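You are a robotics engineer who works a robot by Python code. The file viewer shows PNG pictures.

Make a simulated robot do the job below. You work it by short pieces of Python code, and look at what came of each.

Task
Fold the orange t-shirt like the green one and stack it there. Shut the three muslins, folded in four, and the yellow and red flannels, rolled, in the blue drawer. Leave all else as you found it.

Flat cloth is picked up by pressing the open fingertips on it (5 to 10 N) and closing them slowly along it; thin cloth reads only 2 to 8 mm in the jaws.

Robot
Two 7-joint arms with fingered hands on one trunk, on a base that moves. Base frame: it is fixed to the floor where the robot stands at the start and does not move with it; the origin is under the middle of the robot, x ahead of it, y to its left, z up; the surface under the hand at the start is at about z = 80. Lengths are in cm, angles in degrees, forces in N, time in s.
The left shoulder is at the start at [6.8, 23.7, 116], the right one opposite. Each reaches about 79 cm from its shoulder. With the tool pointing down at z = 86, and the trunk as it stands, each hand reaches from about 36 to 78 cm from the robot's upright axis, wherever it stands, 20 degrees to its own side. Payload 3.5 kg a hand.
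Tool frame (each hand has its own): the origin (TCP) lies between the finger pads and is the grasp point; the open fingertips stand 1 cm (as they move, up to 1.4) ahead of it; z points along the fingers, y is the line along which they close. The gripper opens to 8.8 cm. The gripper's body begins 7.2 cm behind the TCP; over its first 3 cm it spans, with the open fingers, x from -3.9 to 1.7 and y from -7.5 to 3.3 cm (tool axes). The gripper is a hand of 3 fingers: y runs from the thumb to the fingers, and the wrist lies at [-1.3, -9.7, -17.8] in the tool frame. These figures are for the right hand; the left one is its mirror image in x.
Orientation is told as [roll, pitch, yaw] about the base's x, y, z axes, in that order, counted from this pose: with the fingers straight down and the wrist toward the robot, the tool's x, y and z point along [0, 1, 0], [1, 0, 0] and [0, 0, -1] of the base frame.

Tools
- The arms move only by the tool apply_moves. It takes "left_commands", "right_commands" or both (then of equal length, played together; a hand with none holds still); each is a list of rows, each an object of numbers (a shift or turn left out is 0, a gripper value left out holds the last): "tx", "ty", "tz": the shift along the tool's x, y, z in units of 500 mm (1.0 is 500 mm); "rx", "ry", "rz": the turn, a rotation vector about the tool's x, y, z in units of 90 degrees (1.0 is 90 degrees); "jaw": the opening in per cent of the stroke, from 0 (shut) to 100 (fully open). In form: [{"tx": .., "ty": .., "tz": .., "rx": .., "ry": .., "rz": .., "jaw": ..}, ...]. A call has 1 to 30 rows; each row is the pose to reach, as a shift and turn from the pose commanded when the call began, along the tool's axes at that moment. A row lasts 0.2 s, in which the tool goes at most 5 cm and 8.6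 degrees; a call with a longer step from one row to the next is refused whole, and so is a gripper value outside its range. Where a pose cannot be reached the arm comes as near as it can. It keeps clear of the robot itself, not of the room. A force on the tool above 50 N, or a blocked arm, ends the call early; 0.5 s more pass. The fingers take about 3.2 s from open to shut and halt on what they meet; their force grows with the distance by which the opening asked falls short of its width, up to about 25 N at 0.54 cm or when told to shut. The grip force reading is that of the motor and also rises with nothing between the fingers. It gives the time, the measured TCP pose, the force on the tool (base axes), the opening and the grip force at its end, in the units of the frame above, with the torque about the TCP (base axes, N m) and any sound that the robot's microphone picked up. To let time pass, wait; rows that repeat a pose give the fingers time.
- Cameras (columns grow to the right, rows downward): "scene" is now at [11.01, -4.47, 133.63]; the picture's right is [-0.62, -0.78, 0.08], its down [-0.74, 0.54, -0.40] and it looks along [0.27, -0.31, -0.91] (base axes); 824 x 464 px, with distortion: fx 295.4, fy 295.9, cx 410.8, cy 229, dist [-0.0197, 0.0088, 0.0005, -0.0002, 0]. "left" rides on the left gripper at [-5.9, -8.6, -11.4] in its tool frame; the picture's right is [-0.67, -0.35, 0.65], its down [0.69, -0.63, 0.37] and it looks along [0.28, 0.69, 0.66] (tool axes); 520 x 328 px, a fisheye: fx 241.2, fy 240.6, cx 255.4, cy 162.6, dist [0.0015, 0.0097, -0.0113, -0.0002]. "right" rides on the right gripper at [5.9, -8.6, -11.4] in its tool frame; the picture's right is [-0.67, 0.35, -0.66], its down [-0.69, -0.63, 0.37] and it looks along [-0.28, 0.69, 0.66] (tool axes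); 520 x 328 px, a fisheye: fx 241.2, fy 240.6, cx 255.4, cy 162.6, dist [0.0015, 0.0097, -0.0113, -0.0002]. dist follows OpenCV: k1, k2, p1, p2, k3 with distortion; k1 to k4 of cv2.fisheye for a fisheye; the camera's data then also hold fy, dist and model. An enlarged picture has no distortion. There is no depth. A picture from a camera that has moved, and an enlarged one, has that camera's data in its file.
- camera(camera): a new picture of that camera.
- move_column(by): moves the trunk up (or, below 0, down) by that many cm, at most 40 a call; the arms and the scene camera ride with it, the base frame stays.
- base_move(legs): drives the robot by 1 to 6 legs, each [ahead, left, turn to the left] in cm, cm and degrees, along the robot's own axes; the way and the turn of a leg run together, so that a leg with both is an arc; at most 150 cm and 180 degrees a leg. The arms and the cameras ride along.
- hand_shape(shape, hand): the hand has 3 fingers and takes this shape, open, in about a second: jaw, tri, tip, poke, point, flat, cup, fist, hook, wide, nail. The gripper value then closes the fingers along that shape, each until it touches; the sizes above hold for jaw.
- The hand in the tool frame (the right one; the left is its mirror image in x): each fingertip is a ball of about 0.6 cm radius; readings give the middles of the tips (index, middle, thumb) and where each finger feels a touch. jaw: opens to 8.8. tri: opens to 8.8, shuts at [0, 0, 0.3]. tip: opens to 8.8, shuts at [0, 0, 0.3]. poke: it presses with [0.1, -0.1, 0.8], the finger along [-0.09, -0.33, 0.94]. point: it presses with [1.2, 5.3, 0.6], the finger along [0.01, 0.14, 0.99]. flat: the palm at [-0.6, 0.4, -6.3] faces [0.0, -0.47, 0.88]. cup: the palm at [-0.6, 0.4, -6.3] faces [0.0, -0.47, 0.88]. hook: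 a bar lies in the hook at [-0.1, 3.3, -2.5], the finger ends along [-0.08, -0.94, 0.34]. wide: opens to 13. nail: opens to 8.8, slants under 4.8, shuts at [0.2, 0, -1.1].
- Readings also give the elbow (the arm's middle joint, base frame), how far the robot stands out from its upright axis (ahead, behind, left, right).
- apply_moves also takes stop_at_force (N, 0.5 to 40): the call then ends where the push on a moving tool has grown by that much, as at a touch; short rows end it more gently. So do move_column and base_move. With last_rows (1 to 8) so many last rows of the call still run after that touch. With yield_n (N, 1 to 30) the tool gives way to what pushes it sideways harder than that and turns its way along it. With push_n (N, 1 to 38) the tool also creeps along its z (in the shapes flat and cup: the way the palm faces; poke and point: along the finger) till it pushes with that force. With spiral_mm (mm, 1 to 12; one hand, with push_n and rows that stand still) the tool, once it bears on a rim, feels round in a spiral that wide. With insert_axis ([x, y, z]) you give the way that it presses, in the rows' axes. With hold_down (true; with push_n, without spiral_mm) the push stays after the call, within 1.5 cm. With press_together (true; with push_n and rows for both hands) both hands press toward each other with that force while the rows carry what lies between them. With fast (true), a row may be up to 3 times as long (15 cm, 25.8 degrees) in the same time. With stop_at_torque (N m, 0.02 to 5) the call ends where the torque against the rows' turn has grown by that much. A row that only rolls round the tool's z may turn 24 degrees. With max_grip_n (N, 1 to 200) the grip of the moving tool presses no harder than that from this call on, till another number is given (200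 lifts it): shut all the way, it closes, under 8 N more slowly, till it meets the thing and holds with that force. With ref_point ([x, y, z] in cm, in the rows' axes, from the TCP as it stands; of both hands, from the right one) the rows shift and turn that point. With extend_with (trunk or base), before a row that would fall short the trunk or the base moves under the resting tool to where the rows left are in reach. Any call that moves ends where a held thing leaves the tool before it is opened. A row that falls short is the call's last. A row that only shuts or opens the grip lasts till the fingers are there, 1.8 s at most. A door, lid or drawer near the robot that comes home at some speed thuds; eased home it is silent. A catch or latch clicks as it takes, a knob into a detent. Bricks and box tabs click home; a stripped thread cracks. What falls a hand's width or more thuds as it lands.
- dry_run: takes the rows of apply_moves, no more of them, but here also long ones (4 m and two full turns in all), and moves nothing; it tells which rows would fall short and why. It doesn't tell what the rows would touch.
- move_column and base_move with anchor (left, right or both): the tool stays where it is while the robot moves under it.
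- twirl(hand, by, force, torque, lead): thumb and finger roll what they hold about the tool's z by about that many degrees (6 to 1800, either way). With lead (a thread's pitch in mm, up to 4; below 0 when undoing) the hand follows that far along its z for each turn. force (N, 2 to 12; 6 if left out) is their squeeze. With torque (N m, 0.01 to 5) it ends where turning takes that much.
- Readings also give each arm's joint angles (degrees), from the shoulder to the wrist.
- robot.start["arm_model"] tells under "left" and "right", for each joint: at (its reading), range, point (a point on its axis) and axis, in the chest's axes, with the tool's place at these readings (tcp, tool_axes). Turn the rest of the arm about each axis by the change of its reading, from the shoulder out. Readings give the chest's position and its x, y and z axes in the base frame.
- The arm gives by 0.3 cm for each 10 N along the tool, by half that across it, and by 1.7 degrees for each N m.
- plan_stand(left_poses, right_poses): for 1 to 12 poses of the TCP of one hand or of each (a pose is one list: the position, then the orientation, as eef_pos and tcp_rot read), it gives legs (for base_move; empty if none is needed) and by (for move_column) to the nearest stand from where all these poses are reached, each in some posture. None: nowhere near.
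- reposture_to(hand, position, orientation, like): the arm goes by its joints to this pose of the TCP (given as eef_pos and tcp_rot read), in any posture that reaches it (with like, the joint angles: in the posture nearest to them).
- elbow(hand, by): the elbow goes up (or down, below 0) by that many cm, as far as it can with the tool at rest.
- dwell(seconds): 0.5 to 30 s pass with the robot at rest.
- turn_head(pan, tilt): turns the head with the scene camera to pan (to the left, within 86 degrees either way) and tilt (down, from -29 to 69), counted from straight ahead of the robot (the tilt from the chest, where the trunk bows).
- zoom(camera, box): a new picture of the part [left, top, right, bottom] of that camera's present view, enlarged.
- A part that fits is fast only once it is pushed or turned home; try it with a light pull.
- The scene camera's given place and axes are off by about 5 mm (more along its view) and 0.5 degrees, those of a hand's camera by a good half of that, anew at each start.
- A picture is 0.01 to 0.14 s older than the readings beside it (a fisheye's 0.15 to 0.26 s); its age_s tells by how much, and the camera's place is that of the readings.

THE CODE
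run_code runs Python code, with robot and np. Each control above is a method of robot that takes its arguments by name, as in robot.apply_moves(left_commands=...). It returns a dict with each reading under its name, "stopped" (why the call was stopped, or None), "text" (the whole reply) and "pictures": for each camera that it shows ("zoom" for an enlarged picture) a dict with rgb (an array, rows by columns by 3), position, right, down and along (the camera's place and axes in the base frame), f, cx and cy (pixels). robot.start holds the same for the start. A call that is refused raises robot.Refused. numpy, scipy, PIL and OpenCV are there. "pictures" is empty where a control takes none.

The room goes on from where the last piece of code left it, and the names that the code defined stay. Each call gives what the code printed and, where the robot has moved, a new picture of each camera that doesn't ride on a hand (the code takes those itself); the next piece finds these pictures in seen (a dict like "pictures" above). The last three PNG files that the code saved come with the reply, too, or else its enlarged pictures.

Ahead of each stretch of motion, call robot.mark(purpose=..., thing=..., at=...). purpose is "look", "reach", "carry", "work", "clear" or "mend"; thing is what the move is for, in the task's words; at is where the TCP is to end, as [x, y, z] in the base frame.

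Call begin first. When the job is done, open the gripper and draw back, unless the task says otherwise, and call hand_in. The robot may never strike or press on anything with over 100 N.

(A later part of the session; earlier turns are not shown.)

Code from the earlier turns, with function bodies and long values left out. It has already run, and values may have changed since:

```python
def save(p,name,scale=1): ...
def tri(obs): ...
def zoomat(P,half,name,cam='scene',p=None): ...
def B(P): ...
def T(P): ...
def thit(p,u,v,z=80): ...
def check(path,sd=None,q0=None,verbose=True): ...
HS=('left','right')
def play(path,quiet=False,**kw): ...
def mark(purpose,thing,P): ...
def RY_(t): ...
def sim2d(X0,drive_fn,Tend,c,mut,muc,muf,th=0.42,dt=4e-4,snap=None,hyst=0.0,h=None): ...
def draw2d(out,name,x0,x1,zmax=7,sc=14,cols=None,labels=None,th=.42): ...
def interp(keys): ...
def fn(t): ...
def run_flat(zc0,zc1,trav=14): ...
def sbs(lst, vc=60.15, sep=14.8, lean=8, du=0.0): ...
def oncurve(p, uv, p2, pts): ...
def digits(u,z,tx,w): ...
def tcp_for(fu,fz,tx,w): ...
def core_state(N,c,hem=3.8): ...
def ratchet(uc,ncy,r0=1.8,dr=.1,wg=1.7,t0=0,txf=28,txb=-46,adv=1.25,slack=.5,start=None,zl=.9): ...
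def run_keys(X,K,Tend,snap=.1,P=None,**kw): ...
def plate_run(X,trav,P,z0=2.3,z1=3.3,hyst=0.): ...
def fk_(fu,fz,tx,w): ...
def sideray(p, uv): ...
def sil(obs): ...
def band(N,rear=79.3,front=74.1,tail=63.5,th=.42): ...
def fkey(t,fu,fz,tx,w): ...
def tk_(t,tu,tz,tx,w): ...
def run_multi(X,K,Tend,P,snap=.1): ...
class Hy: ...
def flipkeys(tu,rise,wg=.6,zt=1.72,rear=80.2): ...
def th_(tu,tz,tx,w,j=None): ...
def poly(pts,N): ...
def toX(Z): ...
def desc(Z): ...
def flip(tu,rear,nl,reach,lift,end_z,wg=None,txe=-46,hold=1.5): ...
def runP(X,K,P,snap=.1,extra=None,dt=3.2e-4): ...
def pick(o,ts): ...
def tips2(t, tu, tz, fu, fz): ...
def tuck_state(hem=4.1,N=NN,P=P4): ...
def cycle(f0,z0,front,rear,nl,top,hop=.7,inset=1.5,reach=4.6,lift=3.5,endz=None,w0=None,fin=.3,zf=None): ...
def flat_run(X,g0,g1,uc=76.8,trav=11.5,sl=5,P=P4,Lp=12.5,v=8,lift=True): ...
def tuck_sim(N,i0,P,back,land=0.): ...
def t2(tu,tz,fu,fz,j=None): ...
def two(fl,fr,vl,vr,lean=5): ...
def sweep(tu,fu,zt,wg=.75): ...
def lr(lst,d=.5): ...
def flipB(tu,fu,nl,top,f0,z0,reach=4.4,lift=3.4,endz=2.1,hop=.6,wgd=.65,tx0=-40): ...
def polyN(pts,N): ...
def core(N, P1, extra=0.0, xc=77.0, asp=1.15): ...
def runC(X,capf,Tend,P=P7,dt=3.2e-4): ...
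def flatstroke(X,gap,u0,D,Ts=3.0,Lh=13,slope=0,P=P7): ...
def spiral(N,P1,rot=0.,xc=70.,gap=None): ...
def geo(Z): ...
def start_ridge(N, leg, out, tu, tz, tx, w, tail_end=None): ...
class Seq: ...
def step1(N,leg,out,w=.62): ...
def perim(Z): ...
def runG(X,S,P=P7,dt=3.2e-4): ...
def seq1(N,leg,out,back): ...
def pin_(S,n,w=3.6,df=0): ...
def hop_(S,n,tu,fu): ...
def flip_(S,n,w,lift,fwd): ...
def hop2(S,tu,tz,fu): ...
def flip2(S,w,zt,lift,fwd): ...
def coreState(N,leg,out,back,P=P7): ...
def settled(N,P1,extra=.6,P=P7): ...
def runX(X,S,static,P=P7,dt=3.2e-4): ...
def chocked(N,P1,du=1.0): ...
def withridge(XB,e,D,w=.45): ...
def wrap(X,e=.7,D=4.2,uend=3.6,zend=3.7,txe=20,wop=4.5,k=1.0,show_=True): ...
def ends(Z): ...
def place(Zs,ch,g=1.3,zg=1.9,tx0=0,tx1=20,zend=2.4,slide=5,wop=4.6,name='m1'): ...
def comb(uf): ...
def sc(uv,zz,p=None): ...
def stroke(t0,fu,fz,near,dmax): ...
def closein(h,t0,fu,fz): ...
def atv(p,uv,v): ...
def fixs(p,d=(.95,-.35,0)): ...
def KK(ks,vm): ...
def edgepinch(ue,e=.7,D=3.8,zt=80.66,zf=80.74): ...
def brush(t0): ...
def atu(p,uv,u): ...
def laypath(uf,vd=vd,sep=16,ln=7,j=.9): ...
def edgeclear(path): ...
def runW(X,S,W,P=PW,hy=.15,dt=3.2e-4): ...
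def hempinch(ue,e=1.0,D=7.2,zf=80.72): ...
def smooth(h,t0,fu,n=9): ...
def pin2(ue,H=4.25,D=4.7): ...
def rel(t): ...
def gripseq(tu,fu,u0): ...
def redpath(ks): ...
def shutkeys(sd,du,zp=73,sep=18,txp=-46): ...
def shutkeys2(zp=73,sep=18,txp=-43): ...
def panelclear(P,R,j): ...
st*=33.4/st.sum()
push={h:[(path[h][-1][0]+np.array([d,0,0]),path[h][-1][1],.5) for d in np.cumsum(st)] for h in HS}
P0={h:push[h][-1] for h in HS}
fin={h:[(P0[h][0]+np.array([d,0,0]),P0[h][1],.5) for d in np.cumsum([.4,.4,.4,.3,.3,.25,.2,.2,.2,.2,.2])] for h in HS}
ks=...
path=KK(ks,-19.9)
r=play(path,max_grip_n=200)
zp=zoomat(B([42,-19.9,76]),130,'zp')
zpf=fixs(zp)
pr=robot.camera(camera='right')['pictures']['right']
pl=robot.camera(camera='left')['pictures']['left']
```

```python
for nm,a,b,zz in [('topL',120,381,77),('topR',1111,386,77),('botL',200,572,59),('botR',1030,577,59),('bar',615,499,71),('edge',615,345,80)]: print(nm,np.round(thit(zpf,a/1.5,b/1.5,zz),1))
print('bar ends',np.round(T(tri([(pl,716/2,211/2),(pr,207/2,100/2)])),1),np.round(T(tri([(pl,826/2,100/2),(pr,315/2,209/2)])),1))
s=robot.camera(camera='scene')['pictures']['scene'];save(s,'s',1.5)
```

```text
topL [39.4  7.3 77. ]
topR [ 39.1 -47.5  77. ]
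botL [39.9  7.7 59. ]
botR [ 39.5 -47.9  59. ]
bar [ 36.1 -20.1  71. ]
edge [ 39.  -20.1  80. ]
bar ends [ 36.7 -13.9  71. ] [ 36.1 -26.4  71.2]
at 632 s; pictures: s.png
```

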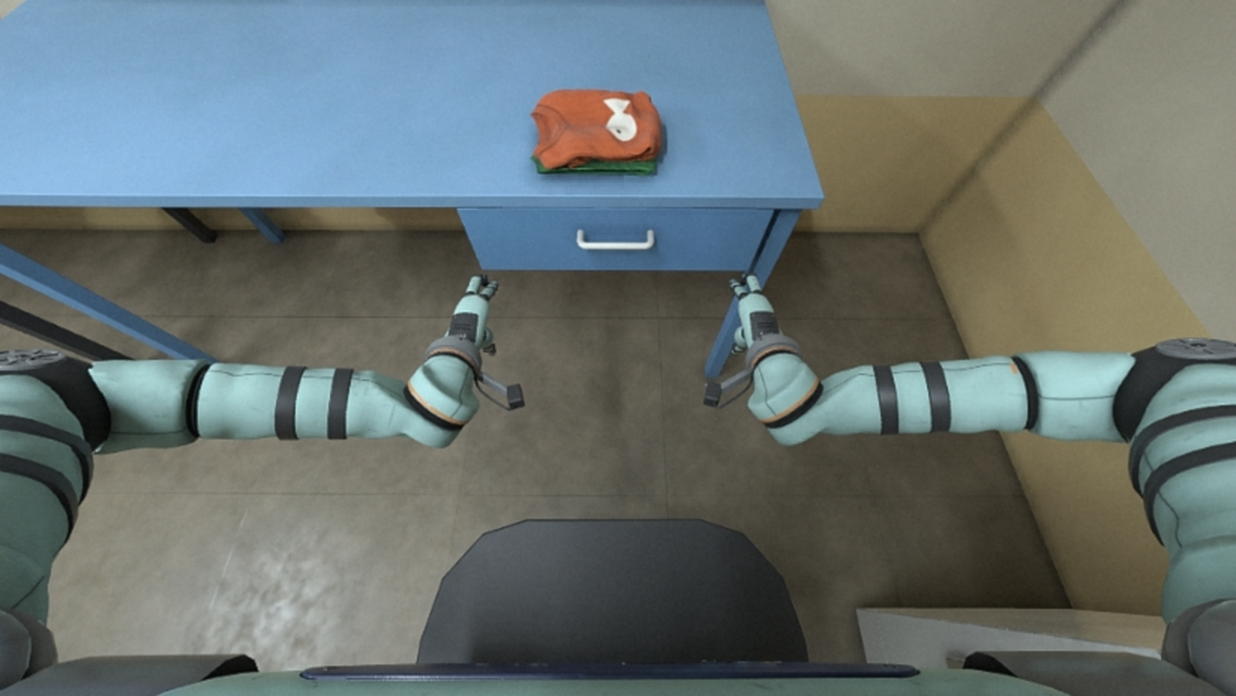

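Request:
hand_in()

```text
Handed in.
```

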